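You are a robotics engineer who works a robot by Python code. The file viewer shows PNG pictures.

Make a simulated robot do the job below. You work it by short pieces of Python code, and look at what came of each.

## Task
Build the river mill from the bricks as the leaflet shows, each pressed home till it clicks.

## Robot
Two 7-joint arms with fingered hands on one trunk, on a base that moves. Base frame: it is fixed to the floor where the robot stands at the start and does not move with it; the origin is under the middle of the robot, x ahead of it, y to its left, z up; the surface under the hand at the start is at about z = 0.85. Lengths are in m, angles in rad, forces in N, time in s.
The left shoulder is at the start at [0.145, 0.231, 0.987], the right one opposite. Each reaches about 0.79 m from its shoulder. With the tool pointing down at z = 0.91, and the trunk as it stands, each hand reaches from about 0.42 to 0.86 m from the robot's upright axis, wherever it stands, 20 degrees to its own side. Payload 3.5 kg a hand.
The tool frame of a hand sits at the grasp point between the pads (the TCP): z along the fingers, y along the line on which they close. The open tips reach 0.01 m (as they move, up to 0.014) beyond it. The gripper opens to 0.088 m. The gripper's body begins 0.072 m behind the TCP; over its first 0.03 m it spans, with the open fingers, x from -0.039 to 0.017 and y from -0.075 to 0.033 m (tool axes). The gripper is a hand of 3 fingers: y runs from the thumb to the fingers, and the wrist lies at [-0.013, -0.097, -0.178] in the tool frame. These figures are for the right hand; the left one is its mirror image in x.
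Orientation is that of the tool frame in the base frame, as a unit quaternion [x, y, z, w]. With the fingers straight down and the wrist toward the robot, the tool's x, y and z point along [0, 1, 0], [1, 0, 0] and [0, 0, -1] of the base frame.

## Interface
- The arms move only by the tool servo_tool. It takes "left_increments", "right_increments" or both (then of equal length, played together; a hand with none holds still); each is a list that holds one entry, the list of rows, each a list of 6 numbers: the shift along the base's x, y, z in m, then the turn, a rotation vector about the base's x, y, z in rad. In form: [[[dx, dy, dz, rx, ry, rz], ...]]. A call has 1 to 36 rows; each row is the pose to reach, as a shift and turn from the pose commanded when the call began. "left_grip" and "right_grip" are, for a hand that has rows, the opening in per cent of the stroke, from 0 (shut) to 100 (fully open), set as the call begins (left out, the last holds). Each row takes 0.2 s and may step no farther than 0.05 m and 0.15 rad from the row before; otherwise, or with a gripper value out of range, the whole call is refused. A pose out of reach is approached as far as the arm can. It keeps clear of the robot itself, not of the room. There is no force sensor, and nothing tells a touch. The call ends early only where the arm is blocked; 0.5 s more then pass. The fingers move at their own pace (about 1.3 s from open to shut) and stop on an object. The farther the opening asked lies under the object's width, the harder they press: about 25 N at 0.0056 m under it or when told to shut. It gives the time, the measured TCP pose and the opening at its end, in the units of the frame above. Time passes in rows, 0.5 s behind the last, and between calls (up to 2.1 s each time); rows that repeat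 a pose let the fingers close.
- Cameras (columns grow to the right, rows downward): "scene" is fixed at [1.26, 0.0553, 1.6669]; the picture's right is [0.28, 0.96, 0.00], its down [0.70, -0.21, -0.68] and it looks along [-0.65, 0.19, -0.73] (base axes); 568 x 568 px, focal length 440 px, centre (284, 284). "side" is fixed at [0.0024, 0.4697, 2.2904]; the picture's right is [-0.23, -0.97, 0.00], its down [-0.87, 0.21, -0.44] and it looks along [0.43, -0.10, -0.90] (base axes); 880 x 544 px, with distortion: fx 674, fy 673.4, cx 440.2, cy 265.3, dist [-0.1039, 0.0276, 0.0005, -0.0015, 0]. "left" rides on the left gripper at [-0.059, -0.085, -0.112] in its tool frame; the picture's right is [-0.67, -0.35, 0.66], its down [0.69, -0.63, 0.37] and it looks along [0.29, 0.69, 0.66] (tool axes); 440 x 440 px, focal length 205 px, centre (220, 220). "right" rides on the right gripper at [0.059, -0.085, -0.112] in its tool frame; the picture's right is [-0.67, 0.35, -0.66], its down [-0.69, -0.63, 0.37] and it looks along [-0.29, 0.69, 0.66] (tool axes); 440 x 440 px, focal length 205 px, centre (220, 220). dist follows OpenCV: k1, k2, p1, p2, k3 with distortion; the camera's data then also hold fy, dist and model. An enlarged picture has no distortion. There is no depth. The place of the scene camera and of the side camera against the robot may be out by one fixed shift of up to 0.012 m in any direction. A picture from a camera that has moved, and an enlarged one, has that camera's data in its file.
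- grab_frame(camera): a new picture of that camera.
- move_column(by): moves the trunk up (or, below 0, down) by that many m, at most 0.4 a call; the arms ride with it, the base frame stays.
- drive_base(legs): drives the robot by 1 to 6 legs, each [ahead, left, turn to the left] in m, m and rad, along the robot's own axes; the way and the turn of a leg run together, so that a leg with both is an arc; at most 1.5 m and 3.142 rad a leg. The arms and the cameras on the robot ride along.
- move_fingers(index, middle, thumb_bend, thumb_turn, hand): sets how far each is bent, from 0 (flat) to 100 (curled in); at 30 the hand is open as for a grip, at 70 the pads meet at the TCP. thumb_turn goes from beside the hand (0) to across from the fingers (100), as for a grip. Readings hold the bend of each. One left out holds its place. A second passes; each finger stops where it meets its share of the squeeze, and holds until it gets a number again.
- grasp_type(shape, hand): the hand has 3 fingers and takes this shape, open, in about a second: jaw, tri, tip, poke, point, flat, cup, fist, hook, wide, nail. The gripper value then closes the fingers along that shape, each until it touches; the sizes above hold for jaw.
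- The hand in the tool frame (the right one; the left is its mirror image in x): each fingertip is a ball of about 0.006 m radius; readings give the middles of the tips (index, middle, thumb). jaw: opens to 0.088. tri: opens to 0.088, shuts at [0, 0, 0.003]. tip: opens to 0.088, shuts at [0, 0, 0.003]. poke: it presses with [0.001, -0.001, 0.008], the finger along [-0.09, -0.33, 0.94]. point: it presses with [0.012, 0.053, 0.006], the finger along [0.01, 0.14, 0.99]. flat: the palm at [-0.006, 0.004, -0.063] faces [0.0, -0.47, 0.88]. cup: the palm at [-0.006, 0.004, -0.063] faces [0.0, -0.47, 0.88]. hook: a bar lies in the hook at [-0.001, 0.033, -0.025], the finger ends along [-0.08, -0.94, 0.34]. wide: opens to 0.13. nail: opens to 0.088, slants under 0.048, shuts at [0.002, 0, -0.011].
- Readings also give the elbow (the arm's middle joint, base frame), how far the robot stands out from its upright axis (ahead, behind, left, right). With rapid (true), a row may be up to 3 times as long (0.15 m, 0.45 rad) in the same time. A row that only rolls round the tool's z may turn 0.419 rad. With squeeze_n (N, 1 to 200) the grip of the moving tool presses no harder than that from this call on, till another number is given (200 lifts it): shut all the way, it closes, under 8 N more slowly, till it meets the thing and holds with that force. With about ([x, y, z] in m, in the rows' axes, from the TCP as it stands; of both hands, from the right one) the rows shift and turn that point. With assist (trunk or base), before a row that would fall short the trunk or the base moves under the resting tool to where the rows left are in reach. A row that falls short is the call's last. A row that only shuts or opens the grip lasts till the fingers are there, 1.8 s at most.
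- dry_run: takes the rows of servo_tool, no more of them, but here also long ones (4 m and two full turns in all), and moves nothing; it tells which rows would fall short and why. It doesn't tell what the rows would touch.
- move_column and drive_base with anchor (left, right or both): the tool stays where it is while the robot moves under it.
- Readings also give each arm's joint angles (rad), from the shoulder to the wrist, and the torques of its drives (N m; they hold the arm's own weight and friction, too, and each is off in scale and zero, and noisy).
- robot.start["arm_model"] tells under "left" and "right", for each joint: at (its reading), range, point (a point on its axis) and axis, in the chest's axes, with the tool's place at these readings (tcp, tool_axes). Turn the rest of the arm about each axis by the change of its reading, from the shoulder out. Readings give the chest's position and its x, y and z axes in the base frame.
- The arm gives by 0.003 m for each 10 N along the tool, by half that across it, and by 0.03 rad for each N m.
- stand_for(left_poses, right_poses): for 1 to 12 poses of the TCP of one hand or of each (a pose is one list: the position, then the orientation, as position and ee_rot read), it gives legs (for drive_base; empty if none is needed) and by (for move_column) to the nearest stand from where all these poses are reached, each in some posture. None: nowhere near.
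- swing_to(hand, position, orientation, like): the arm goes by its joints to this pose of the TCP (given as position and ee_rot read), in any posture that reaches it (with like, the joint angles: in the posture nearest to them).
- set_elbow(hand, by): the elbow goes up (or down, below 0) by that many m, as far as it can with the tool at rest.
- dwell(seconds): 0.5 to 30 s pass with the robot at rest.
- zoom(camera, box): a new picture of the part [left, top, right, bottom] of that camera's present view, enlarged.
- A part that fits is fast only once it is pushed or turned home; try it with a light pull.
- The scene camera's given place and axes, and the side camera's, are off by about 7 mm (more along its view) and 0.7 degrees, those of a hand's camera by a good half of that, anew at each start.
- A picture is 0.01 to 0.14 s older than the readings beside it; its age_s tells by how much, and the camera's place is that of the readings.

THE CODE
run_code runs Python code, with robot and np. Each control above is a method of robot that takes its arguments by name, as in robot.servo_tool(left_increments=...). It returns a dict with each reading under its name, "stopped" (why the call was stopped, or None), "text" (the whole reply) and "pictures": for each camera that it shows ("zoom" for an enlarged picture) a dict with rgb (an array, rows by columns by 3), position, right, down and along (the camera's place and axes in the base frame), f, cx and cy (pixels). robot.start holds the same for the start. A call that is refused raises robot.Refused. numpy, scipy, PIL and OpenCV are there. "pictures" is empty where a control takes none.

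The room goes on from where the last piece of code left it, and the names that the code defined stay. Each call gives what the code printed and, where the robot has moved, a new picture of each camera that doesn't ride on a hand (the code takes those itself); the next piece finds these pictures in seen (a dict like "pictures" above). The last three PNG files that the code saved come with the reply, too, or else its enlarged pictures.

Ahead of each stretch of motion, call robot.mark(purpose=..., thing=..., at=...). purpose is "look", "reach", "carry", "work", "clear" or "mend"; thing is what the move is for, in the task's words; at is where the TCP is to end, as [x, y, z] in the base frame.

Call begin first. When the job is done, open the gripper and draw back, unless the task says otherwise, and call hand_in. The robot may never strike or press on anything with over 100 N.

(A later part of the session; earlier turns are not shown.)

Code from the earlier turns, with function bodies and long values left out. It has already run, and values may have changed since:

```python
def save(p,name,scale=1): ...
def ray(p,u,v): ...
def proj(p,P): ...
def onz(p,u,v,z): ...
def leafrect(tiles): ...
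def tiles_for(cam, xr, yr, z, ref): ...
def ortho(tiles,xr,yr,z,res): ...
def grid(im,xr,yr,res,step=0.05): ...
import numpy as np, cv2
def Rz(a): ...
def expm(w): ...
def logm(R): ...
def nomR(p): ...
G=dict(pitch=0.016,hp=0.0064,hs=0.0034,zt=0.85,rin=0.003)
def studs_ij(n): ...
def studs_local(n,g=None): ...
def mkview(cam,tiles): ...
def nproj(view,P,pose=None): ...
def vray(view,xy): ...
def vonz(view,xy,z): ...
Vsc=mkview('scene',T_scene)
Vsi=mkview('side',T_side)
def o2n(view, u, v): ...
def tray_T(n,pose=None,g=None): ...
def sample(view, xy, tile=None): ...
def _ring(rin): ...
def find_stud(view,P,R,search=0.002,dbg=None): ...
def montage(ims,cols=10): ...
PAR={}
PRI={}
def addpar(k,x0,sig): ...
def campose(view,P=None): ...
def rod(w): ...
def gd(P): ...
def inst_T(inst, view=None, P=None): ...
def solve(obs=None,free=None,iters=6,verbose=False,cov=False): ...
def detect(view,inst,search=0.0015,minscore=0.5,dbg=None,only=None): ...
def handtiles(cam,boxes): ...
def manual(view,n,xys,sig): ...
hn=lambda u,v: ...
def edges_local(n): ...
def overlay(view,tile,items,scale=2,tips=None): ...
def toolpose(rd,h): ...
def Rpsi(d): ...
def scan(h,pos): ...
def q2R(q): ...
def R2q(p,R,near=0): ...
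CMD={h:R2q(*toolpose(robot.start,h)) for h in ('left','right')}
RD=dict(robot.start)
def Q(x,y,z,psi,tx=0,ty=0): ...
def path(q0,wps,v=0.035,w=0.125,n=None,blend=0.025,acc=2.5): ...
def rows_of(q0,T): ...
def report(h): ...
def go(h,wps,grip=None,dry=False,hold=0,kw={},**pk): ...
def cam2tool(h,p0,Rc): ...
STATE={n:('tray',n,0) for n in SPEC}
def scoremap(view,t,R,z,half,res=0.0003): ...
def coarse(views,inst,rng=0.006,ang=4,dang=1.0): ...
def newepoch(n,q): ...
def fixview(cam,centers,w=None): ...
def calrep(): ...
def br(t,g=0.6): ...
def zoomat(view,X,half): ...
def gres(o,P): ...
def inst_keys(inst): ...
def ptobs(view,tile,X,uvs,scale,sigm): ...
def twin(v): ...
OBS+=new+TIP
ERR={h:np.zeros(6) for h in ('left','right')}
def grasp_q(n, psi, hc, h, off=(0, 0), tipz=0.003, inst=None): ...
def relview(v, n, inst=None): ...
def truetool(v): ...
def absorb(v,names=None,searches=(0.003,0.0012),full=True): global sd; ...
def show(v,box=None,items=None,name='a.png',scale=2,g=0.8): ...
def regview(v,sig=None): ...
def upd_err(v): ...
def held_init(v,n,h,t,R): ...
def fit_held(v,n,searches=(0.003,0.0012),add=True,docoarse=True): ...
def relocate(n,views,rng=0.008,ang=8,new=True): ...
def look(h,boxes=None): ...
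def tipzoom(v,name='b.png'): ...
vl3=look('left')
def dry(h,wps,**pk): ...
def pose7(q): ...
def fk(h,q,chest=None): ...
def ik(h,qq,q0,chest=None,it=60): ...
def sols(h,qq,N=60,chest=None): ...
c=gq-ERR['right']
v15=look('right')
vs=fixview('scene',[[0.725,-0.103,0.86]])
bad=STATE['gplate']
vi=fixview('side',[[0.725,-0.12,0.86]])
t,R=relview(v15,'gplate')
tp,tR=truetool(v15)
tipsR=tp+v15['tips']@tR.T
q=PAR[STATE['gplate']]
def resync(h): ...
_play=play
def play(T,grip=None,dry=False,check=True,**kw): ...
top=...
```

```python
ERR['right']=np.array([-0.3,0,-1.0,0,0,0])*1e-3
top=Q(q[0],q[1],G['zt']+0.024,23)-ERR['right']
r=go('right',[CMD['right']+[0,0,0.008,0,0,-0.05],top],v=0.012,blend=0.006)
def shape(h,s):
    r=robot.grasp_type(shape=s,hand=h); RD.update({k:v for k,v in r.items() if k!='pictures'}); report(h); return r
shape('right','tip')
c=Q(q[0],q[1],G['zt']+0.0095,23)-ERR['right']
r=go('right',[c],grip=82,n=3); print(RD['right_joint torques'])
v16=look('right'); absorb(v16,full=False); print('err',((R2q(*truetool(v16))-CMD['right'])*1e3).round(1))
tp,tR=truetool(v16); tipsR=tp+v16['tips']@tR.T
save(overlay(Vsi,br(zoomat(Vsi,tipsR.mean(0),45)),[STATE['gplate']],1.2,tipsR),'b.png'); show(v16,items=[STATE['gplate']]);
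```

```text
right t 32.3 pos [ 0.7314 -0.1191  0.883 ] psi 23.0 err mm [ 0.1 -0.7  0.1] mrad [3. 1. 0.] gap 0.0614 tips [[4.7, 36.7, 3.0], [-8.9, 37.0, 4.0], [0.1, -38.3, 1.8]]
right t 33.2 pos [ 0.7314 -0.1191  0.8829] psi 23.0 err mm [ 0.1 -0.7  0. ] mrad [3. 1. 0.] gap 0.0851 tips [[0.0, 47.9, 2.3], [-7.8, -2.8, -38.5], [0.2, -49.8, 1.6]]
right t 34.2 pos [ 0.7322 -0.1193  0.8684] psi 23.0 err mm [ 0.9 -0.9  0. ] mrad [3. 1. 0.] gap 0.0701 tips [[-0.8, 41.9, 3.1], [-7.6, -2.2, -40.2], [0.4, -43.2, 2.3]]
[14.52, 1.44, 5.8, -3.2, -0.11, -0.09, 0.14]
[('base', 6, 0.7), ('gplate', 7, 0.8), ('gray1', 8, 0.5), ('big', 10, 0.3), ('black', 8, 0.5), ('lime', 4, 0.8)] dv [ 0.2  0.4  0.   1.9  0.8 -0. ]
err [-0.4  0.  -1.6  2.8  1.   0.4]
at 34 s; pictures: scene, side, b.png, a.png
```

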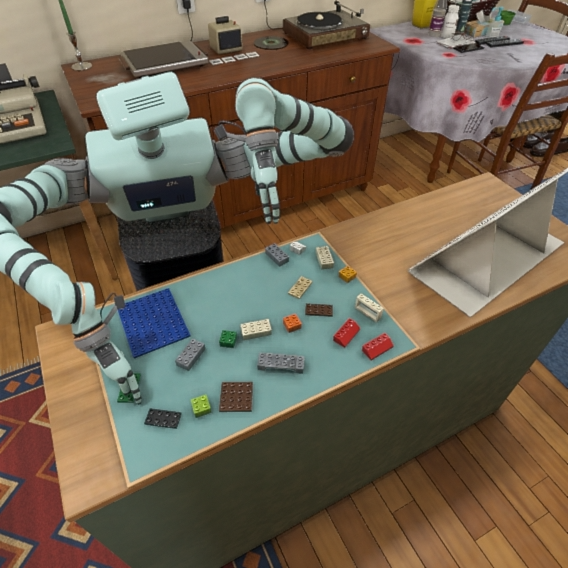

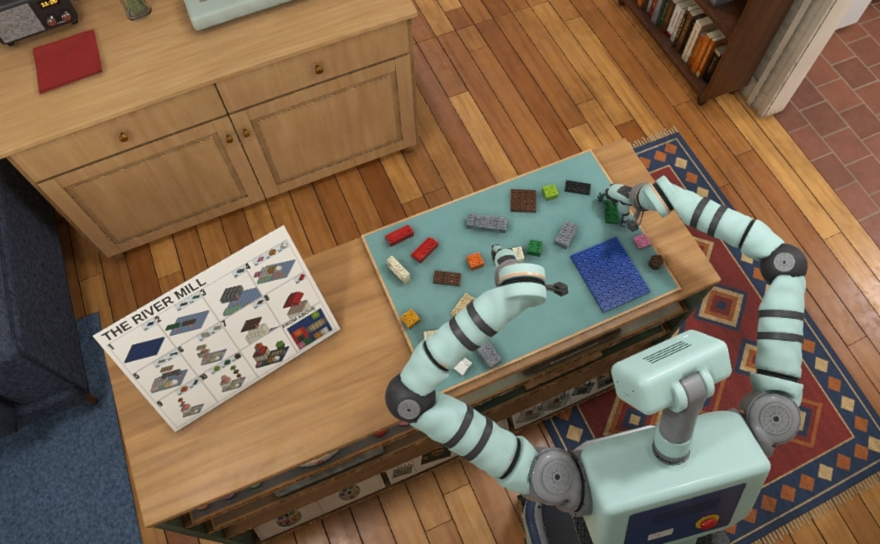

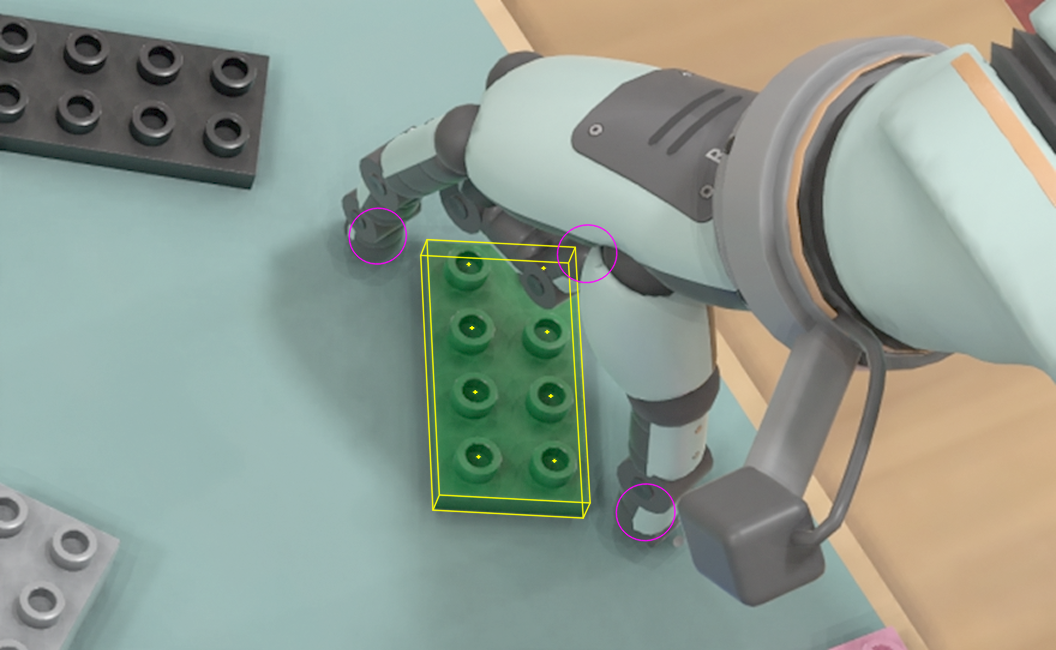

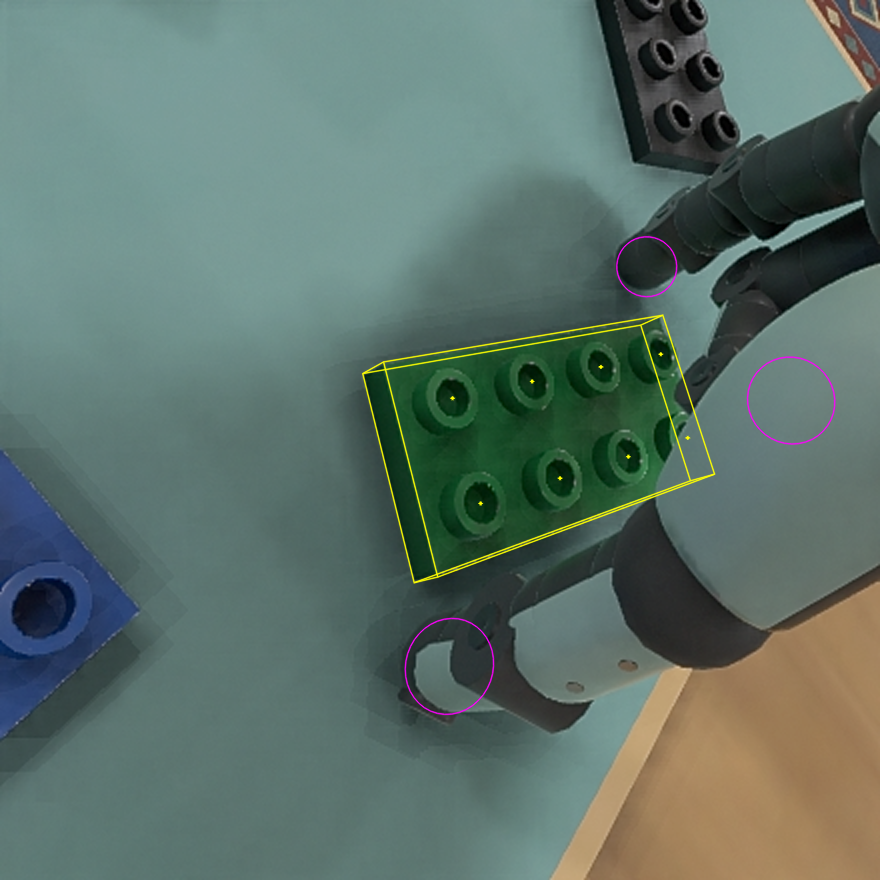

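```python
r=go('right',[CMD['right']],grip=34,n=1,hold=5,kw=dict(squeeze_n=2)); print(RD['right_joint torques'])
v17=look('right'); absorb(v17,[n for n in STATE if n!='gplate'],full=False); print('err',((R2q(*truetool(v17))-CMD['right'])*1e3).round(1))
tp,tR=truetool(v17); tipsR=tp+v17['tips']@tR.T
save(overlay(Vsi,br(zoomat(Vsi,tipsR.mean(0),45)),[],1.2,tipsR),'b.png'); show(v17,items=[]);
```

```text
right t 36.3 pos [ 0.7315 -0.1188  0.8695] psi 23.0 err mm [ 0.2 -0.4  1.1] mrad [ 3. -2.  0.] gap 0.0274 tips [[-0.3, 18.5, 3.6], [-7.4, -2.6, -41.5], [0.3, -20.3, 3.7]]
[11.05, 0.71, 3.43, -1.97, 0.03, 0.36, 0.11]
[('base', 6, 0.6), ('gray1', 8, 0.4), ('big', 12, 0.4), ('black', 7, 0.7), ('lime', 4, 0.8)] dv [0.3 0.9 0.  0.8 0.9 0.7]
err [-0.7  0.4  0.7  2.1 -0.1  0.9]
at 36 s; pictures: scene, side, b.png, a.png
```

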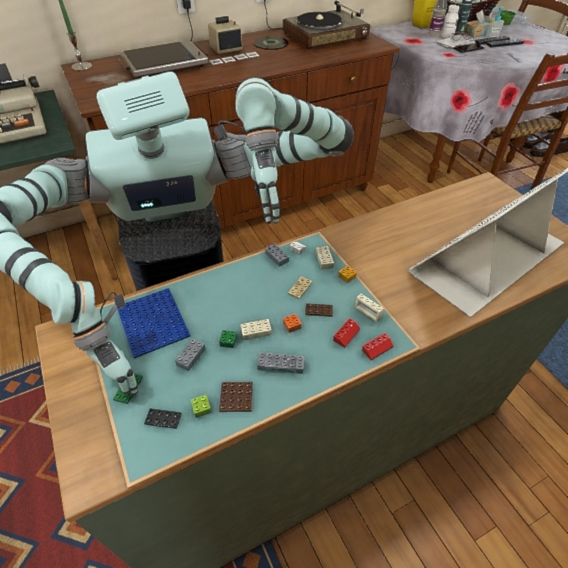

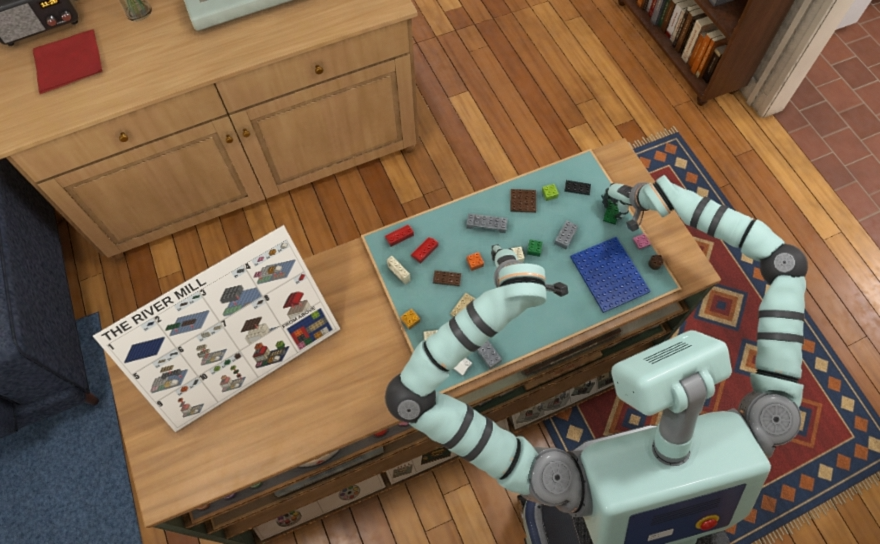

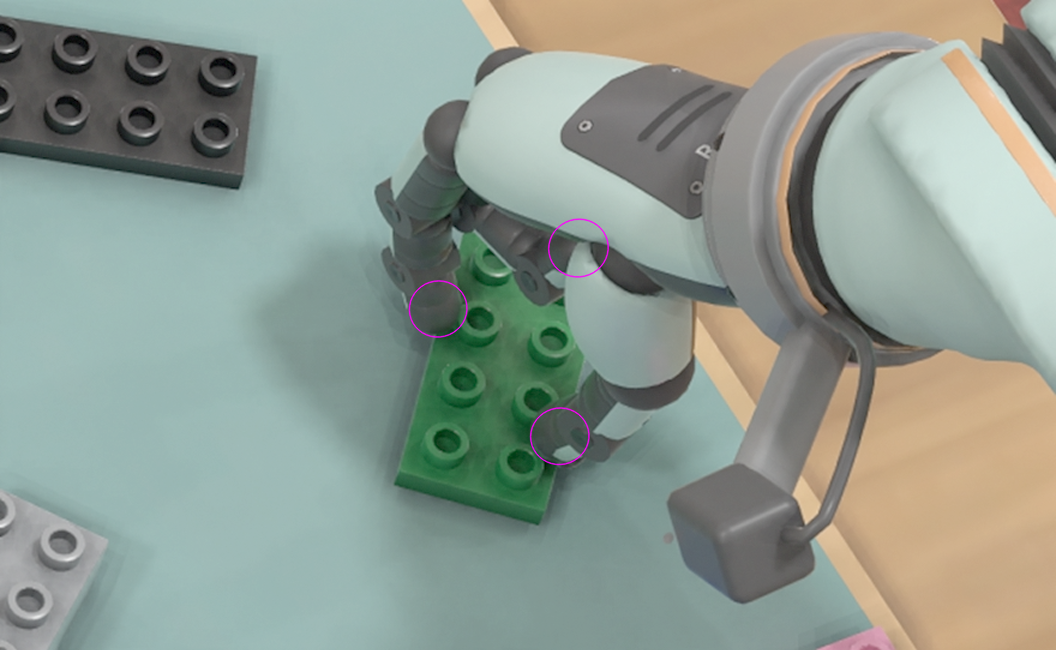

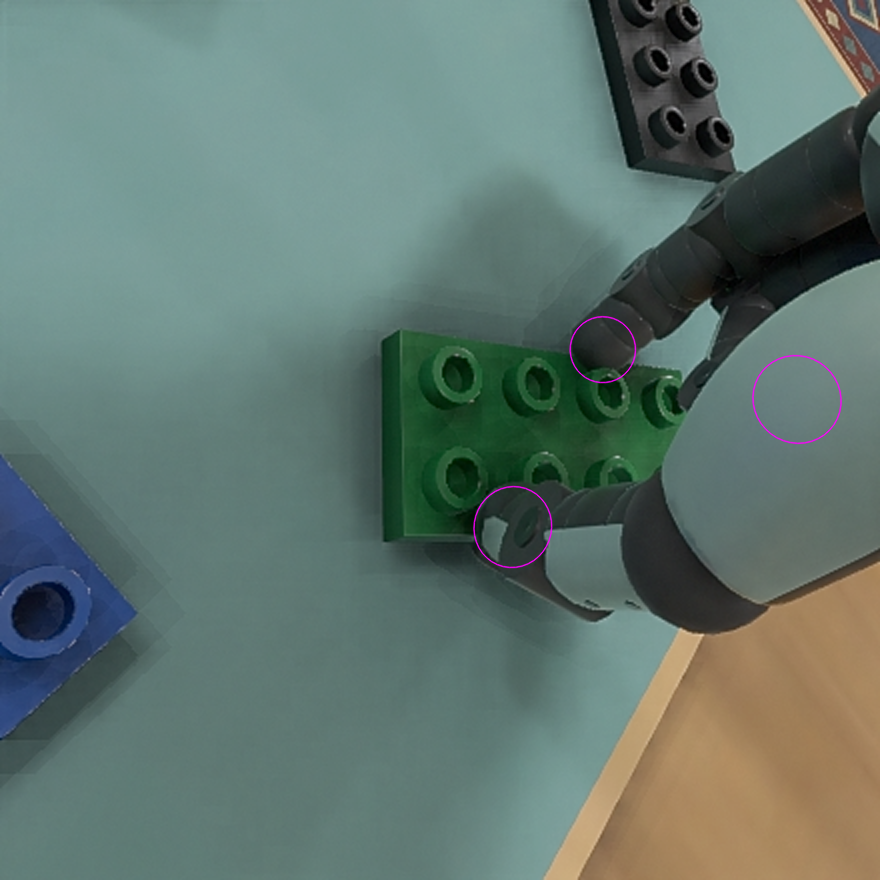

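```python
k=newepoch('gplate',PAR[STATE['gplate']]+[0,0,np.radians(-17)]); vi=fixview('side',[[0.73,-0.118,0.86]]); relocate('gplate',[v17,vi],new=False); print(np.degrees(PAR[k][2]))
t,R=relview(v17,'gplate'); print('tips in plate frame',((v17['tips']-t)@R*1e3).round(1))
r=go('right',[CMD['right']+[-0.008,0.006,0,0,0,np.radians(-50)]],w=0.11); print(RD['right_joint torques'])
v18=look('right'); absorb(v18,[n for n in STATE if n!='gplate'],full=False); print('err',((R2q(*truetool(v18))-CMD['right'])*1e3).round(1))
tp,tR=truetool(v18); tipsR=tp+v18['tips']@tR.T
save(overlay(Vsc,br(zoomat(Vsc,tipsR.mean(0),40)),[k],1.5,tipsR),'b.png'); show(v18,items=[k]);
```

```text
gplate coarse [ 0.8934  0.0012 -0.0018  0.0349] [('right', 4, np.float64(0.6)), ('side', 6, np.float64(0.4))] [ 0.7311 -0.1204 -0.5578]
-31.959201252283925
tips in plate frame [[  9.2  16.8   7.6]
 [  2.9  -4.7  52.7]
 [-13.6 -14.7   7.5]]
right t 38.8 pos [ 0.7226 -0.1122  0.8705] psi -26.8 err mm [-0.7  0.2  2.1] mrad [ 4. -7.  3.] gap 0.0284 tips [[1.4, 19.9, 4.4], [-6.9, -3.0, -40.2], [-0.7, -21.5, 1.5]]
[11.89, 1.61, 3.05, -2.68, 0.04, 0.36, 0.12]
[('base', 5, 0.3), ('gray1', 1, 0.2), ('pink', 4, 0.3), ('black', 8, 0.3), ('lime', 4, 0.2)] dv [-0.1 -0.2 -0.5 -0.5  0.3  1.9]
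err [-0.9  0.3  0.6  4.2 -6.2  4.6]
at 39 s; pictures: scene, side, b.png, a.png
```

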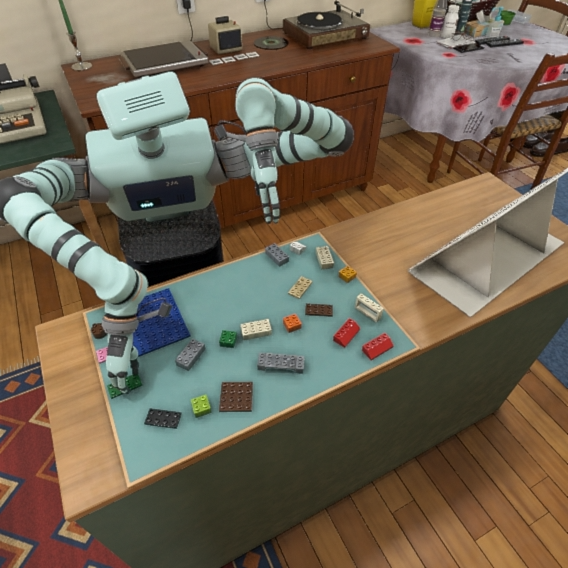

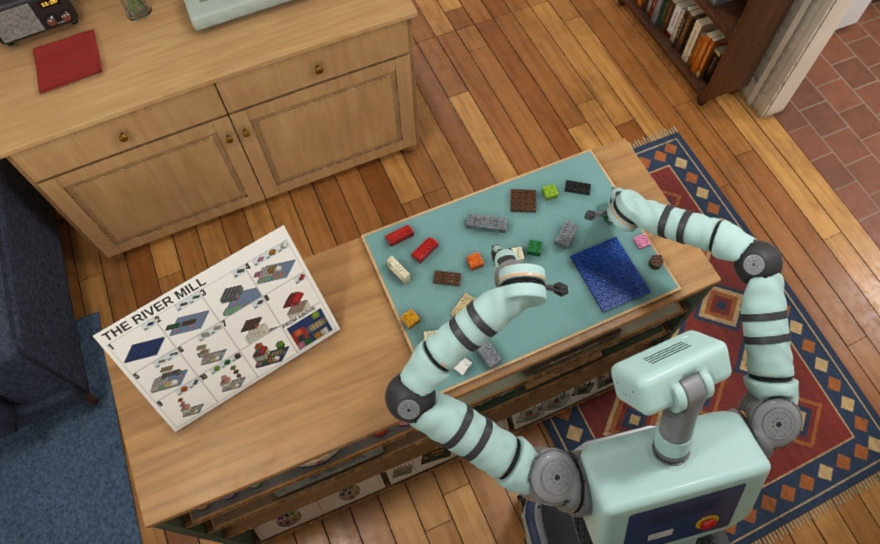

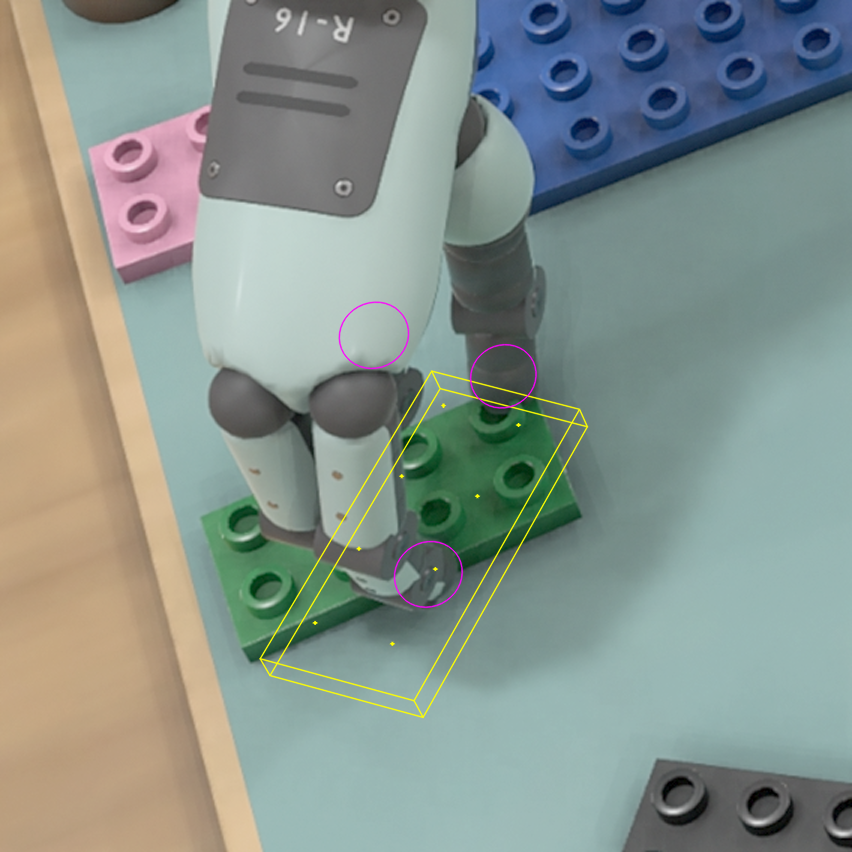

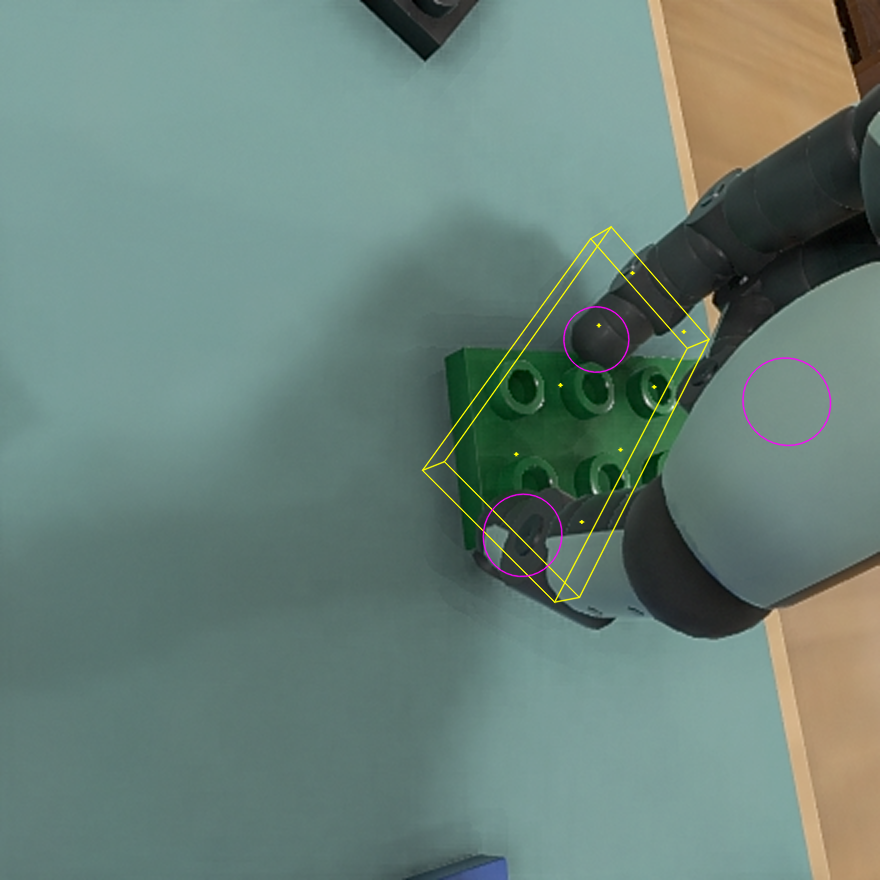

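```python
k=newepoch('gplate',[0.722,-0.121,np.radians(-75)]); vs=fixview('scene',[[0.722,-0.12,0.86]]); relocate('gplate',[v18,vs],0.01,10,new=False); print(np.degrees(PAR[k][2]))
t,R=relview(v18,'gplate'); print('tips in plate frame',((v18['tips']-t)@R*1e3).round(1))
q=PAR[k]; ps=np.degrees(q[2])+90; top=Q(q[0],q[1],G['zt']+0.024,ps)-ERR['right']
robot.mark(purpose='reach',thing='green 2x4 plate',at=[float(q[0]),float(q[1]),0.856])
c=CMD['right']
T=np.vstack([[c+[0,0,0.003,0,0,0]],path(c+[0,0,0.003,0,0,0],[c+[0,0,0.014,0,0,0],top],v=0.012,blend=0.005)])
r=play({'right':T},{'right':55})
shape('right','nail')
r=go('right',[CMD['right']],grip=48,n=1)
v19=look('right'); absorb(v19,[n for n in STATE if n!='gplate'],full=False); print('err',(upd_err(v19)*1e3).round(1))
vs=fixview('scene',[[0.722,-0.12,0.86]]); relocate('gplate',[v19,vs])
tp,tR=truetool(v19); tipsR=tp+v19['tips']@tR.T
save(overlay(Vsi,br(zoomat(Vsi,tipsR.mean(0),45)),[],1.2,tipsR),'b.png'); show(v19,items=[STATE['gplate']]);
```

```text
gplate coarse [ 7.158e-01  6.000e-03  3.000e-04 -3.490e-02] [('right', 3, np.float64(0.3)), ('scene', 4, np.float64(0.3))] [ 0.7238 -0.1268 -1.3487]
-77.27580920551176
tips in plate frame [[ -3.   18.1   6.8]
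 [-11.   -5.1  51.2]
 [-27.7 -15.2   9.5]]
right t 41.0 pos [ 0.725  -0.1271  0.8826] psi 12.3 err mm [ 0.9 -0.3 -0.3] mrad [-1. -7. -7.] gap 0.047 tips [[-0.8, 29.8, 3.9], [-7.0, -2.9, -40.5], [-0.3, -30.4, 2.4]]
right t 41.9 pos [ 0.7249 -0.1271  0.8824] psi 12.3 err mm [ 0.8 -0.3 -0.5] mrad [-1. -7. -7.] gap 0.0812 tips [[-0.7, 47.6, 2.0], [-7.0, -2.9, -40.5], [0.2, -50.0, 0.9]]
right t 44.1 pos [ 0.7249 -0.1271  0.8824] psi 12.3 err mm [ 0.8 -0.3 -0.5] mrad [-1. -7. -7.] gap 0.0414 tips [[0.3, 27.5, -10.8], [-7.5, -2.5, -39.9], [-0.2, -27.8, -10.7]]
[('base', 7, 1.0), ('gray1', 6, 0.5), ('pink', 2, 0.3), ('big', 16, 0.4), ('black', 7, 0.7), ('lime', 4, 0.3)] dv [-1.  -0.   0.5  1.5  0.2  0.3]
err [-0.7  0.5 -1.1  1.  -3.8 -6.4]
gplate coarse [ 1.0079e+00  6.0000e-04  0.0000e+00 -3.4900e-02] [('right', 6, np.float64(0.2)), ('scene', 4, np.float64(0.3))] [ 0.7239 -0.1273 -1.3766]
at 44 s; pictures: scene, side, b.png, a.png
```

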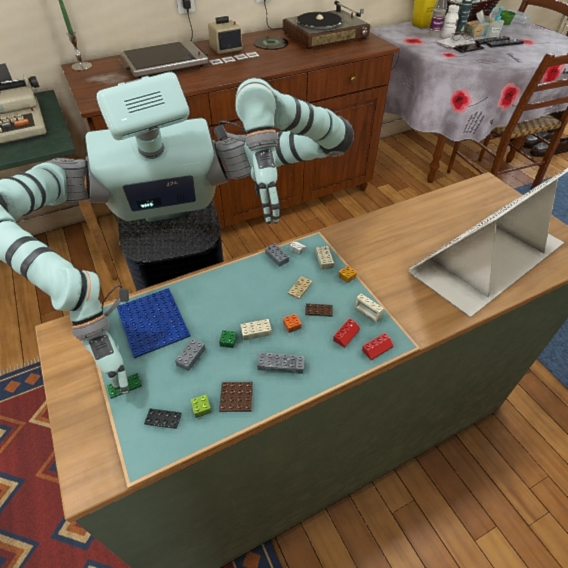

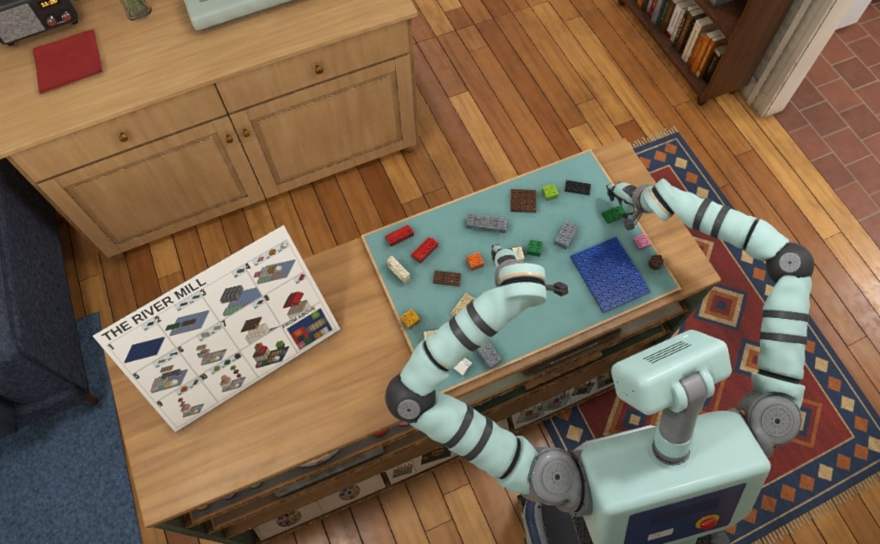

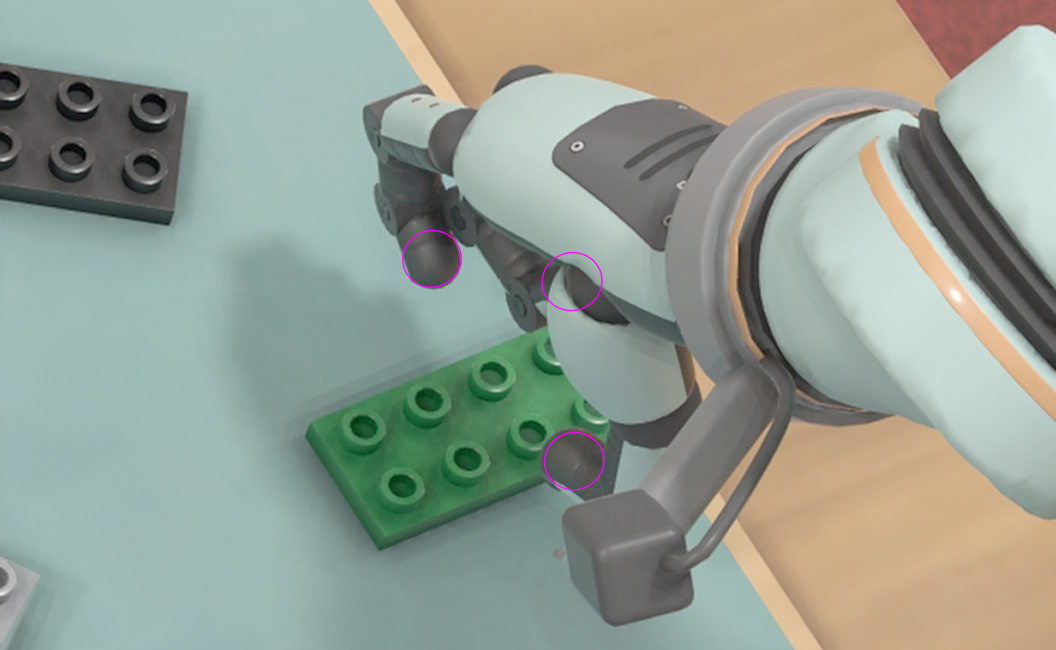

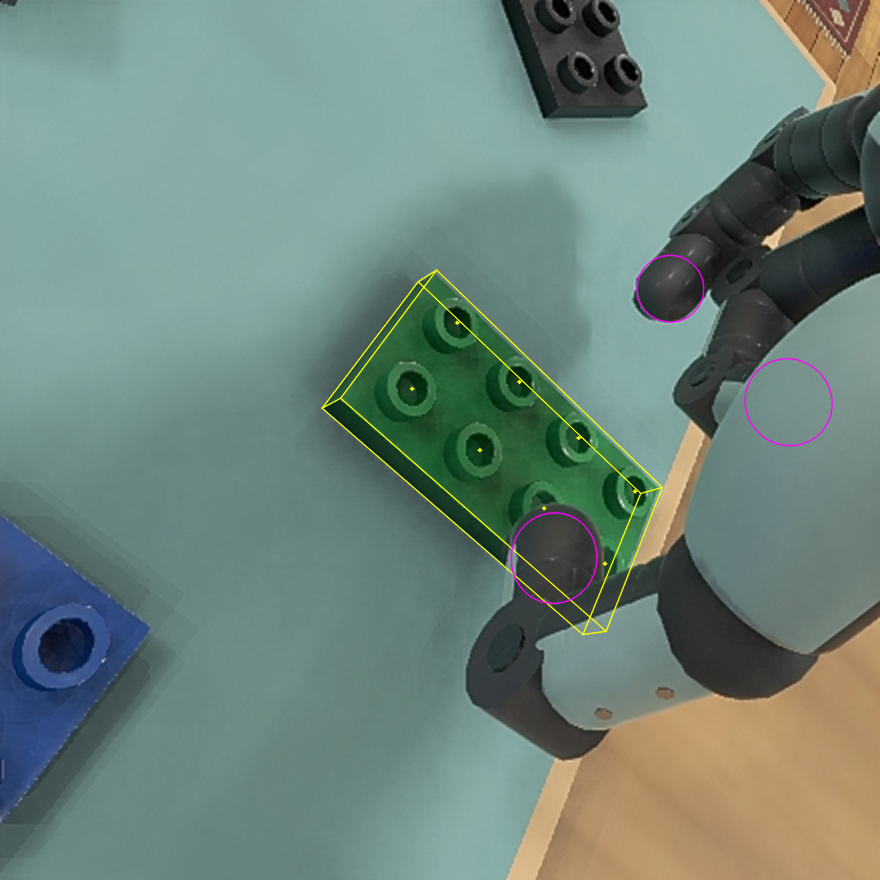

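```python
q=PAR[STATE['gplate']]; ERR['right'][2]=-0.0013
gq=Q(q[0],q[1],G['zt']-0.0048,np.degrees(q[2])+90); c=gq-ERR['right']
r=go('right',[c],v=0.009,acc=2); print(RD['right_joint torques'])
v20=look('right'); absorb(v20,full=False); print('err',((R2q(*truetool(v20))-CMD['right'])*1e3).round(1))
t,R=relview(v20,'gplate'); print('tips in plate frame',((v20['tips']-t)@R*1e3).round(1),t)
def tipzoom(v,name='b.png',half=30):
    tp,tR=truetool(v); T_=tp+v['tips']@tR.T
    za=zoomat(v,T_[:2].mean(0) if RD[v['cam']+'_shape'] in('jaw','tri','wide') else T_[0],half); zb=zoomat(v,T_[2],half)
    save(np.hstack([cv2.resize(br(za,0.55)['rgb'],None,fx=1.5,fy=1.5),cv2.resize(br(zb,0.55)['rgb'],None,fx=1.5,fy=1.5)]),name)
tipzoom(v20)
tp,tR=truetool(v20); tipsR=tp+v20['tips']@tR.T
z1=zoomat(vl3,tipsR[[0,2]].mean(0)+[0,0,0.01],32); save(overlay(vl3,br(z1,0.7),[],2),'a.png')
```

```text
right t 45.7 pos [ 0.7244 -0.128   0.8545] psi 11.4 err mm [-0.1 -0.1  0.1] mrad [-0. -5. -2.] gap 0.0413 tips [[0.3, 27.5, -10.8], [-7.5, -2.5, -39.9], [-0.2, -27.8, -10.7]]
[13.4, 2.0, 4.97, -2.82, -0.21, 0.05, 0.16]
[('base', 6, 0.5), ('gplate', 5, 0.7), ('gray1', 5, 0.5), ('pink', 1, 0.2), ('big', 6, 0.3), ('black', 6, 1.0), ('lime', 4, 0.7)] dv [-0.1  0.3  0.7  0.2  1.4 -0.3]
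err [-0.9  0.3 -1.4  0.7 -5.2 -3.3]
tips in plate frame [[ -0.2  27.2   5.9]
 [  7.7  -2.8  35. ]
 [  0.5 -28.1   5.7]] [ 0.0001939   0.00027547 -0.00494684]
at 46 s; pictures: scene, side, b.png, a.png
```

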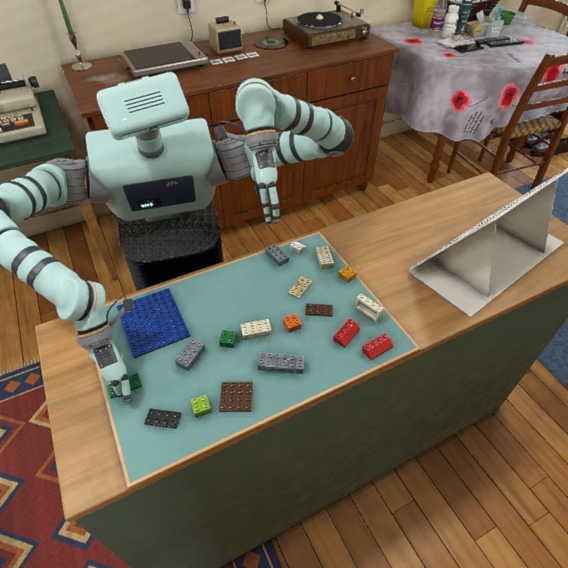

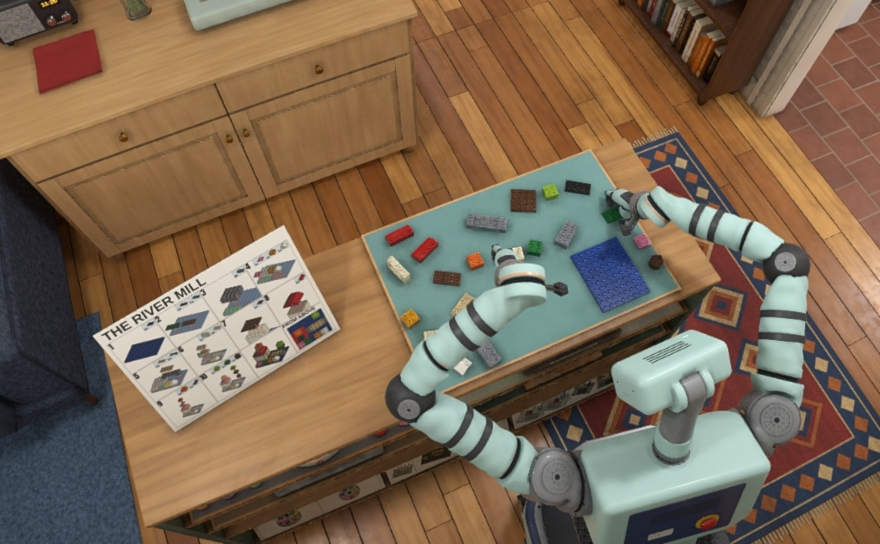

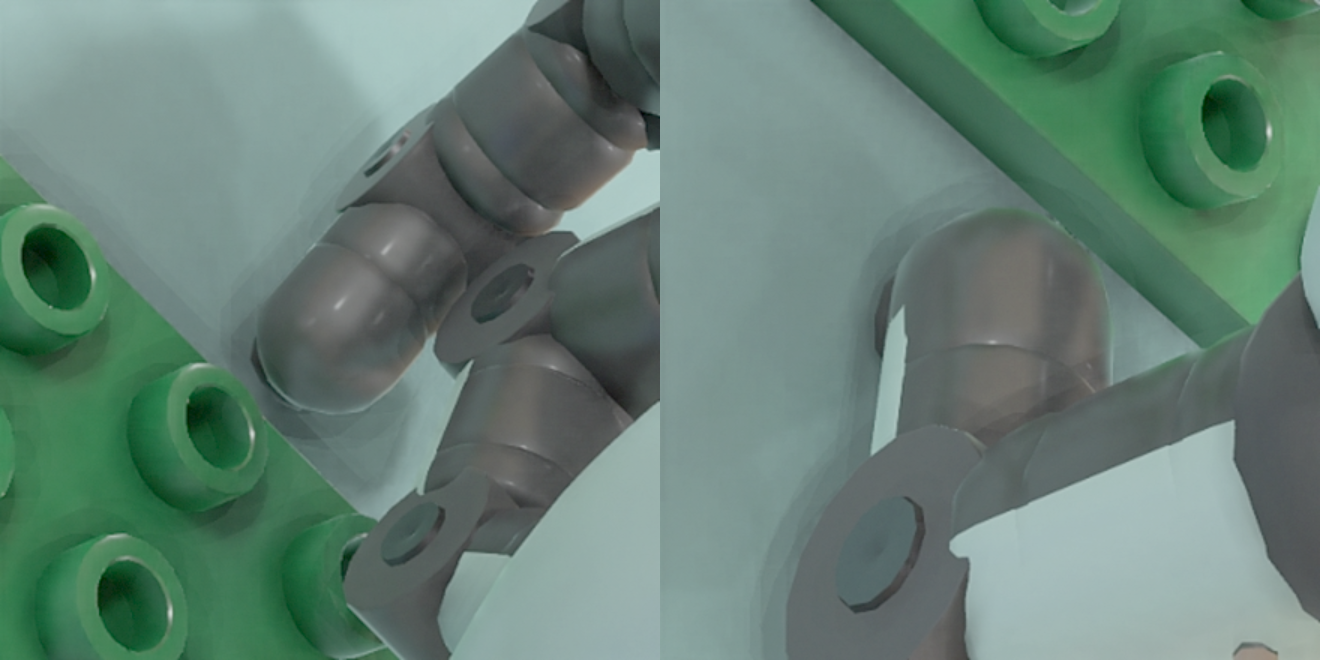

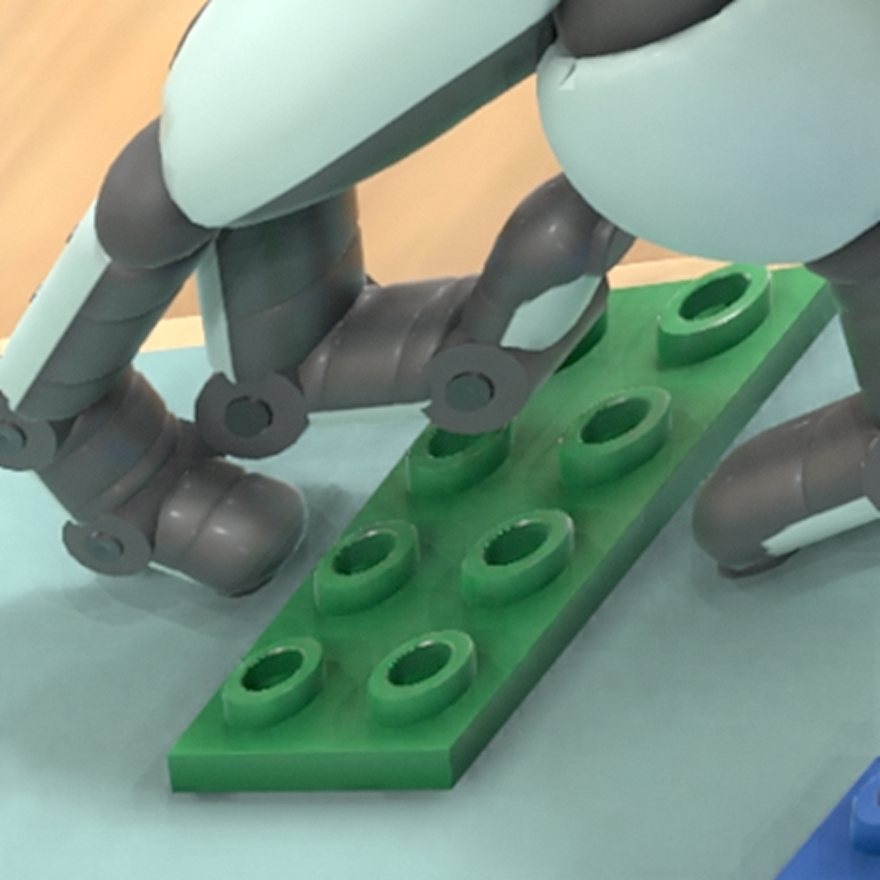

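```python
r=play({'right':np.array([CMD['right']+[0,0,-0.001,0,0,0]]*3)},{'right':0},squeeze_n=5); print(RD['right_joint torques'])
v21=look('right'); absorb(v21,[n for n in STATE if n!='gplate'],full=False); print('err',((R2q(*truetool(v21))-CMD['right'])*1e3).round(1))
kk=STATE['gplate']; t,R=relview(v21,'gplate'); print(t); held_init(v21,'gplate','right',t,R); o=fit_held(v21,'gplate')
t,R=relview(v21,'gplate'); print('tips in plate frame',((v21['tips']-t)@R*1e3).round(1),'plate z',inst_T(STATE['gplate'],v21)[0][2]-G['zt'])
tipzoom(v21)
z1=zoomat(vl3,tipsR[[0,2]].mean(0)+[0,0,0.01],32); save(overlay(vl3,br(z1,0.7),[],2),'a.png')
```

```text
right t 46.9 pos [ 0.7243 -0.1294  0.854 ] psi 11.3 err mm [-0.2 -1.5  0.6] mrad [ 0. -8. -4.] gap 0.0266 tips [[2.6, 13.3, -10.3], [-7.5, -2.5, -39.9], [1.7, -27.6, -11.4]]
[12.43, 0.04, 4.66, -1.94, 0.09, 0.01, 0.17]
[('base', 6, 0.4), ('gray1', 5, 0.5), ('pink', 1, 0.5), ('big', 9, 0.3), ('black', 7, 0.5), ('lime', 4, 0.7)] dv [ 0.7 -0.1 -1.  -0.2  0.7  0.8]
err [-1.3 -0.8 -0.7  1.3 -5.4 -4.3]
[ 0.00121859  0.00091073 -0.00522991]
gplate in hand: n 2 res [0. 0.] t [ 2.89  8.47 -5.37] rot deg [ 1.78  0.85 -3.87] sd [4.43 4.15 4.43] [11.1   6.18  5.27]
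tips in plate frame [[  0.5   4.6   5.1]
 [  9.1 -12.7  34.3]
 [ -1.3 -36.2   4.8]] plate z 0.00015329387281004525
at 47 s; pictures: scene, side, b.png, a.png
```

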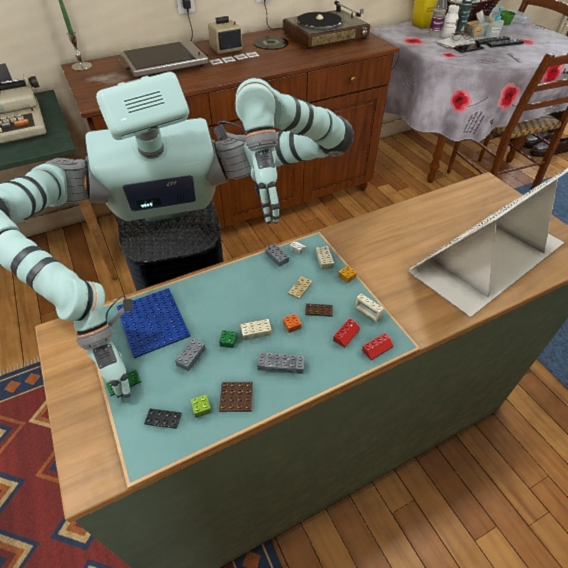

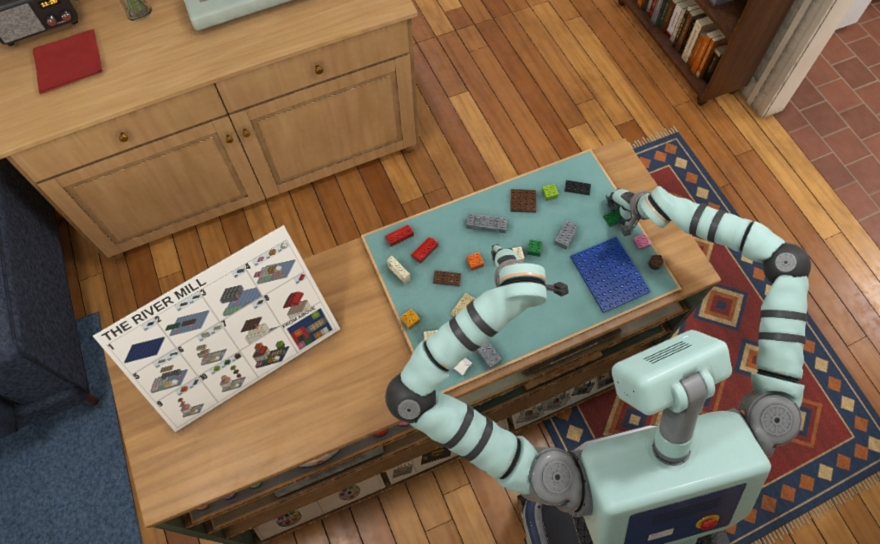

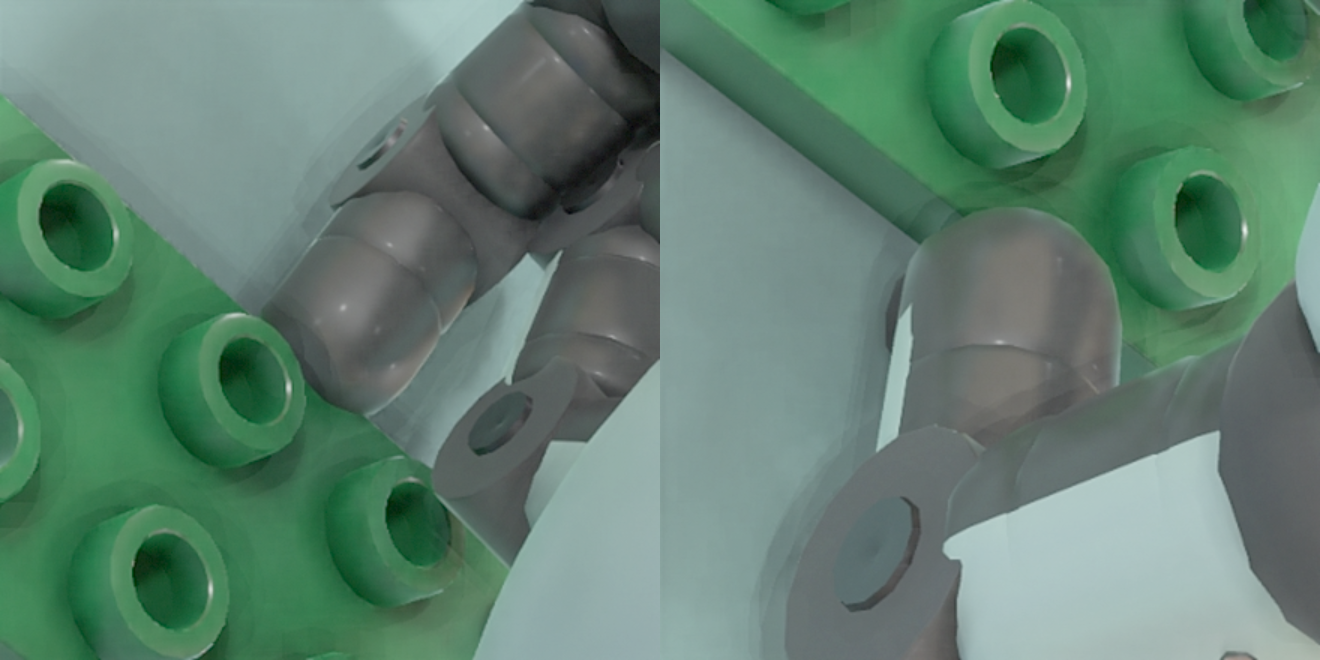

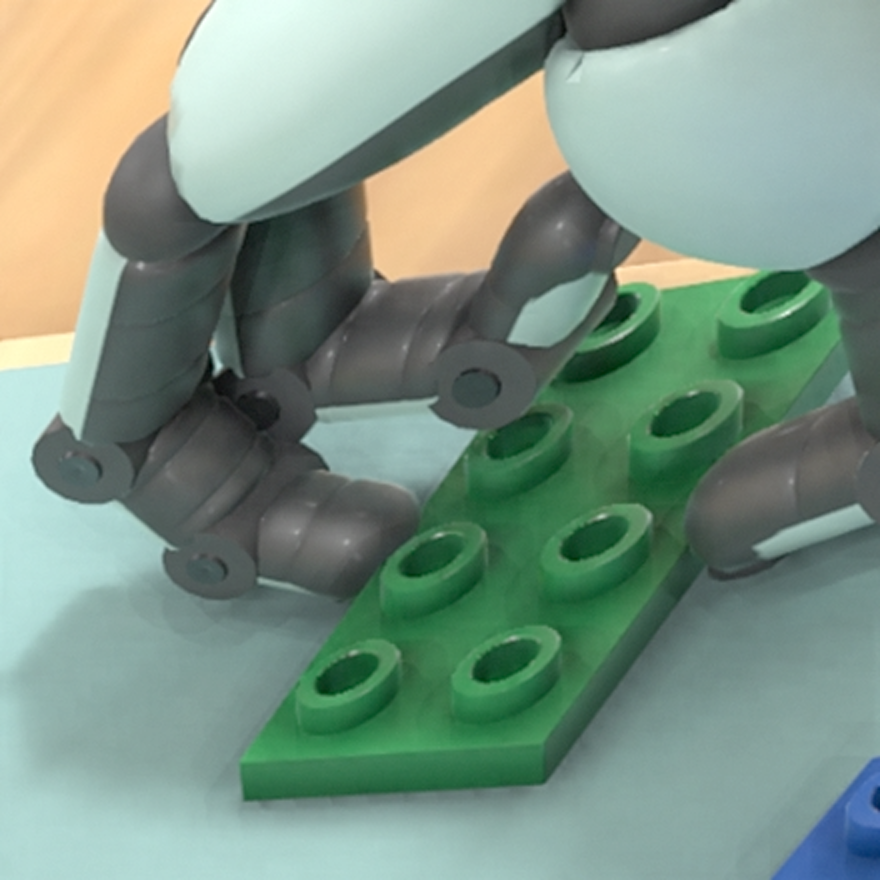

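```python
k=STATE['gplate']; PAR[k][:]=[1e-3,-0.0075,-0.0052,0,0,0]; PRI[k]=(PAR[k].copy(),PRI[k][1]); o=fit_held(v21,'gplate')
c=CMD['right'].copy()
robot.mark(purpose='carry',thing='green 2x4 plate',at=(c[:3]+[0,0,0.024]).tolist())
r=play({'right':np.array([c+[0,0,z,0,0,0] for z in (0.006,0.014,0.021,0.024)])}); print(RD['right_joint torques'],RD['right_bend'])
v22=look('right'); absorb(v22,[n for n in STATE if n!='gplate'],full=False); print('err',((R2q(*truetool(v22))-CMD['right'])*1e3).round(1))
tipzoom(v22); show(v22,items=[k]);
```

```text
gplate in hand: n 6 res [0.6 0.5 0.6 1.4 1.2 2.3] t [ 1.56 -7.01 -5.52] rot deg [ 0.09  0.01 -3.31] sd [0.18 0.24 0.27] [0.35 0.3  0.19]
right t 48.2 pos [ 0.7244 -0.1275  0.8774] psi 11.3 err mm [-0.1  0.4  0. ] mrad [-0. -5. -4.] gap 0.0019 tips [[3.3, 3.1, -9.3], [-7.1, -2.7, -40.2], [1.1, -11.9, -12.5]]
[14.82, 1.68, 5.56, -2.98, -0.23, -0.09, 0.19] [76.0, 93.0, 50.0, 100.0]
[('base', 6, 0.5), ('gray1', 5, 0.5), ('pink', 2, 0.5), ('big', 15, 0.3), ('black', 8, 0.6), ('lime', 4, 0.6)] dv [-0.1 -0.1  0.4 -0.7  1.  -1. ]
err [-0.3  0.8 -0.9  0.9 -4.5 -3.2]
at 48 s; pictures: scene, side, b.png, a.png
```

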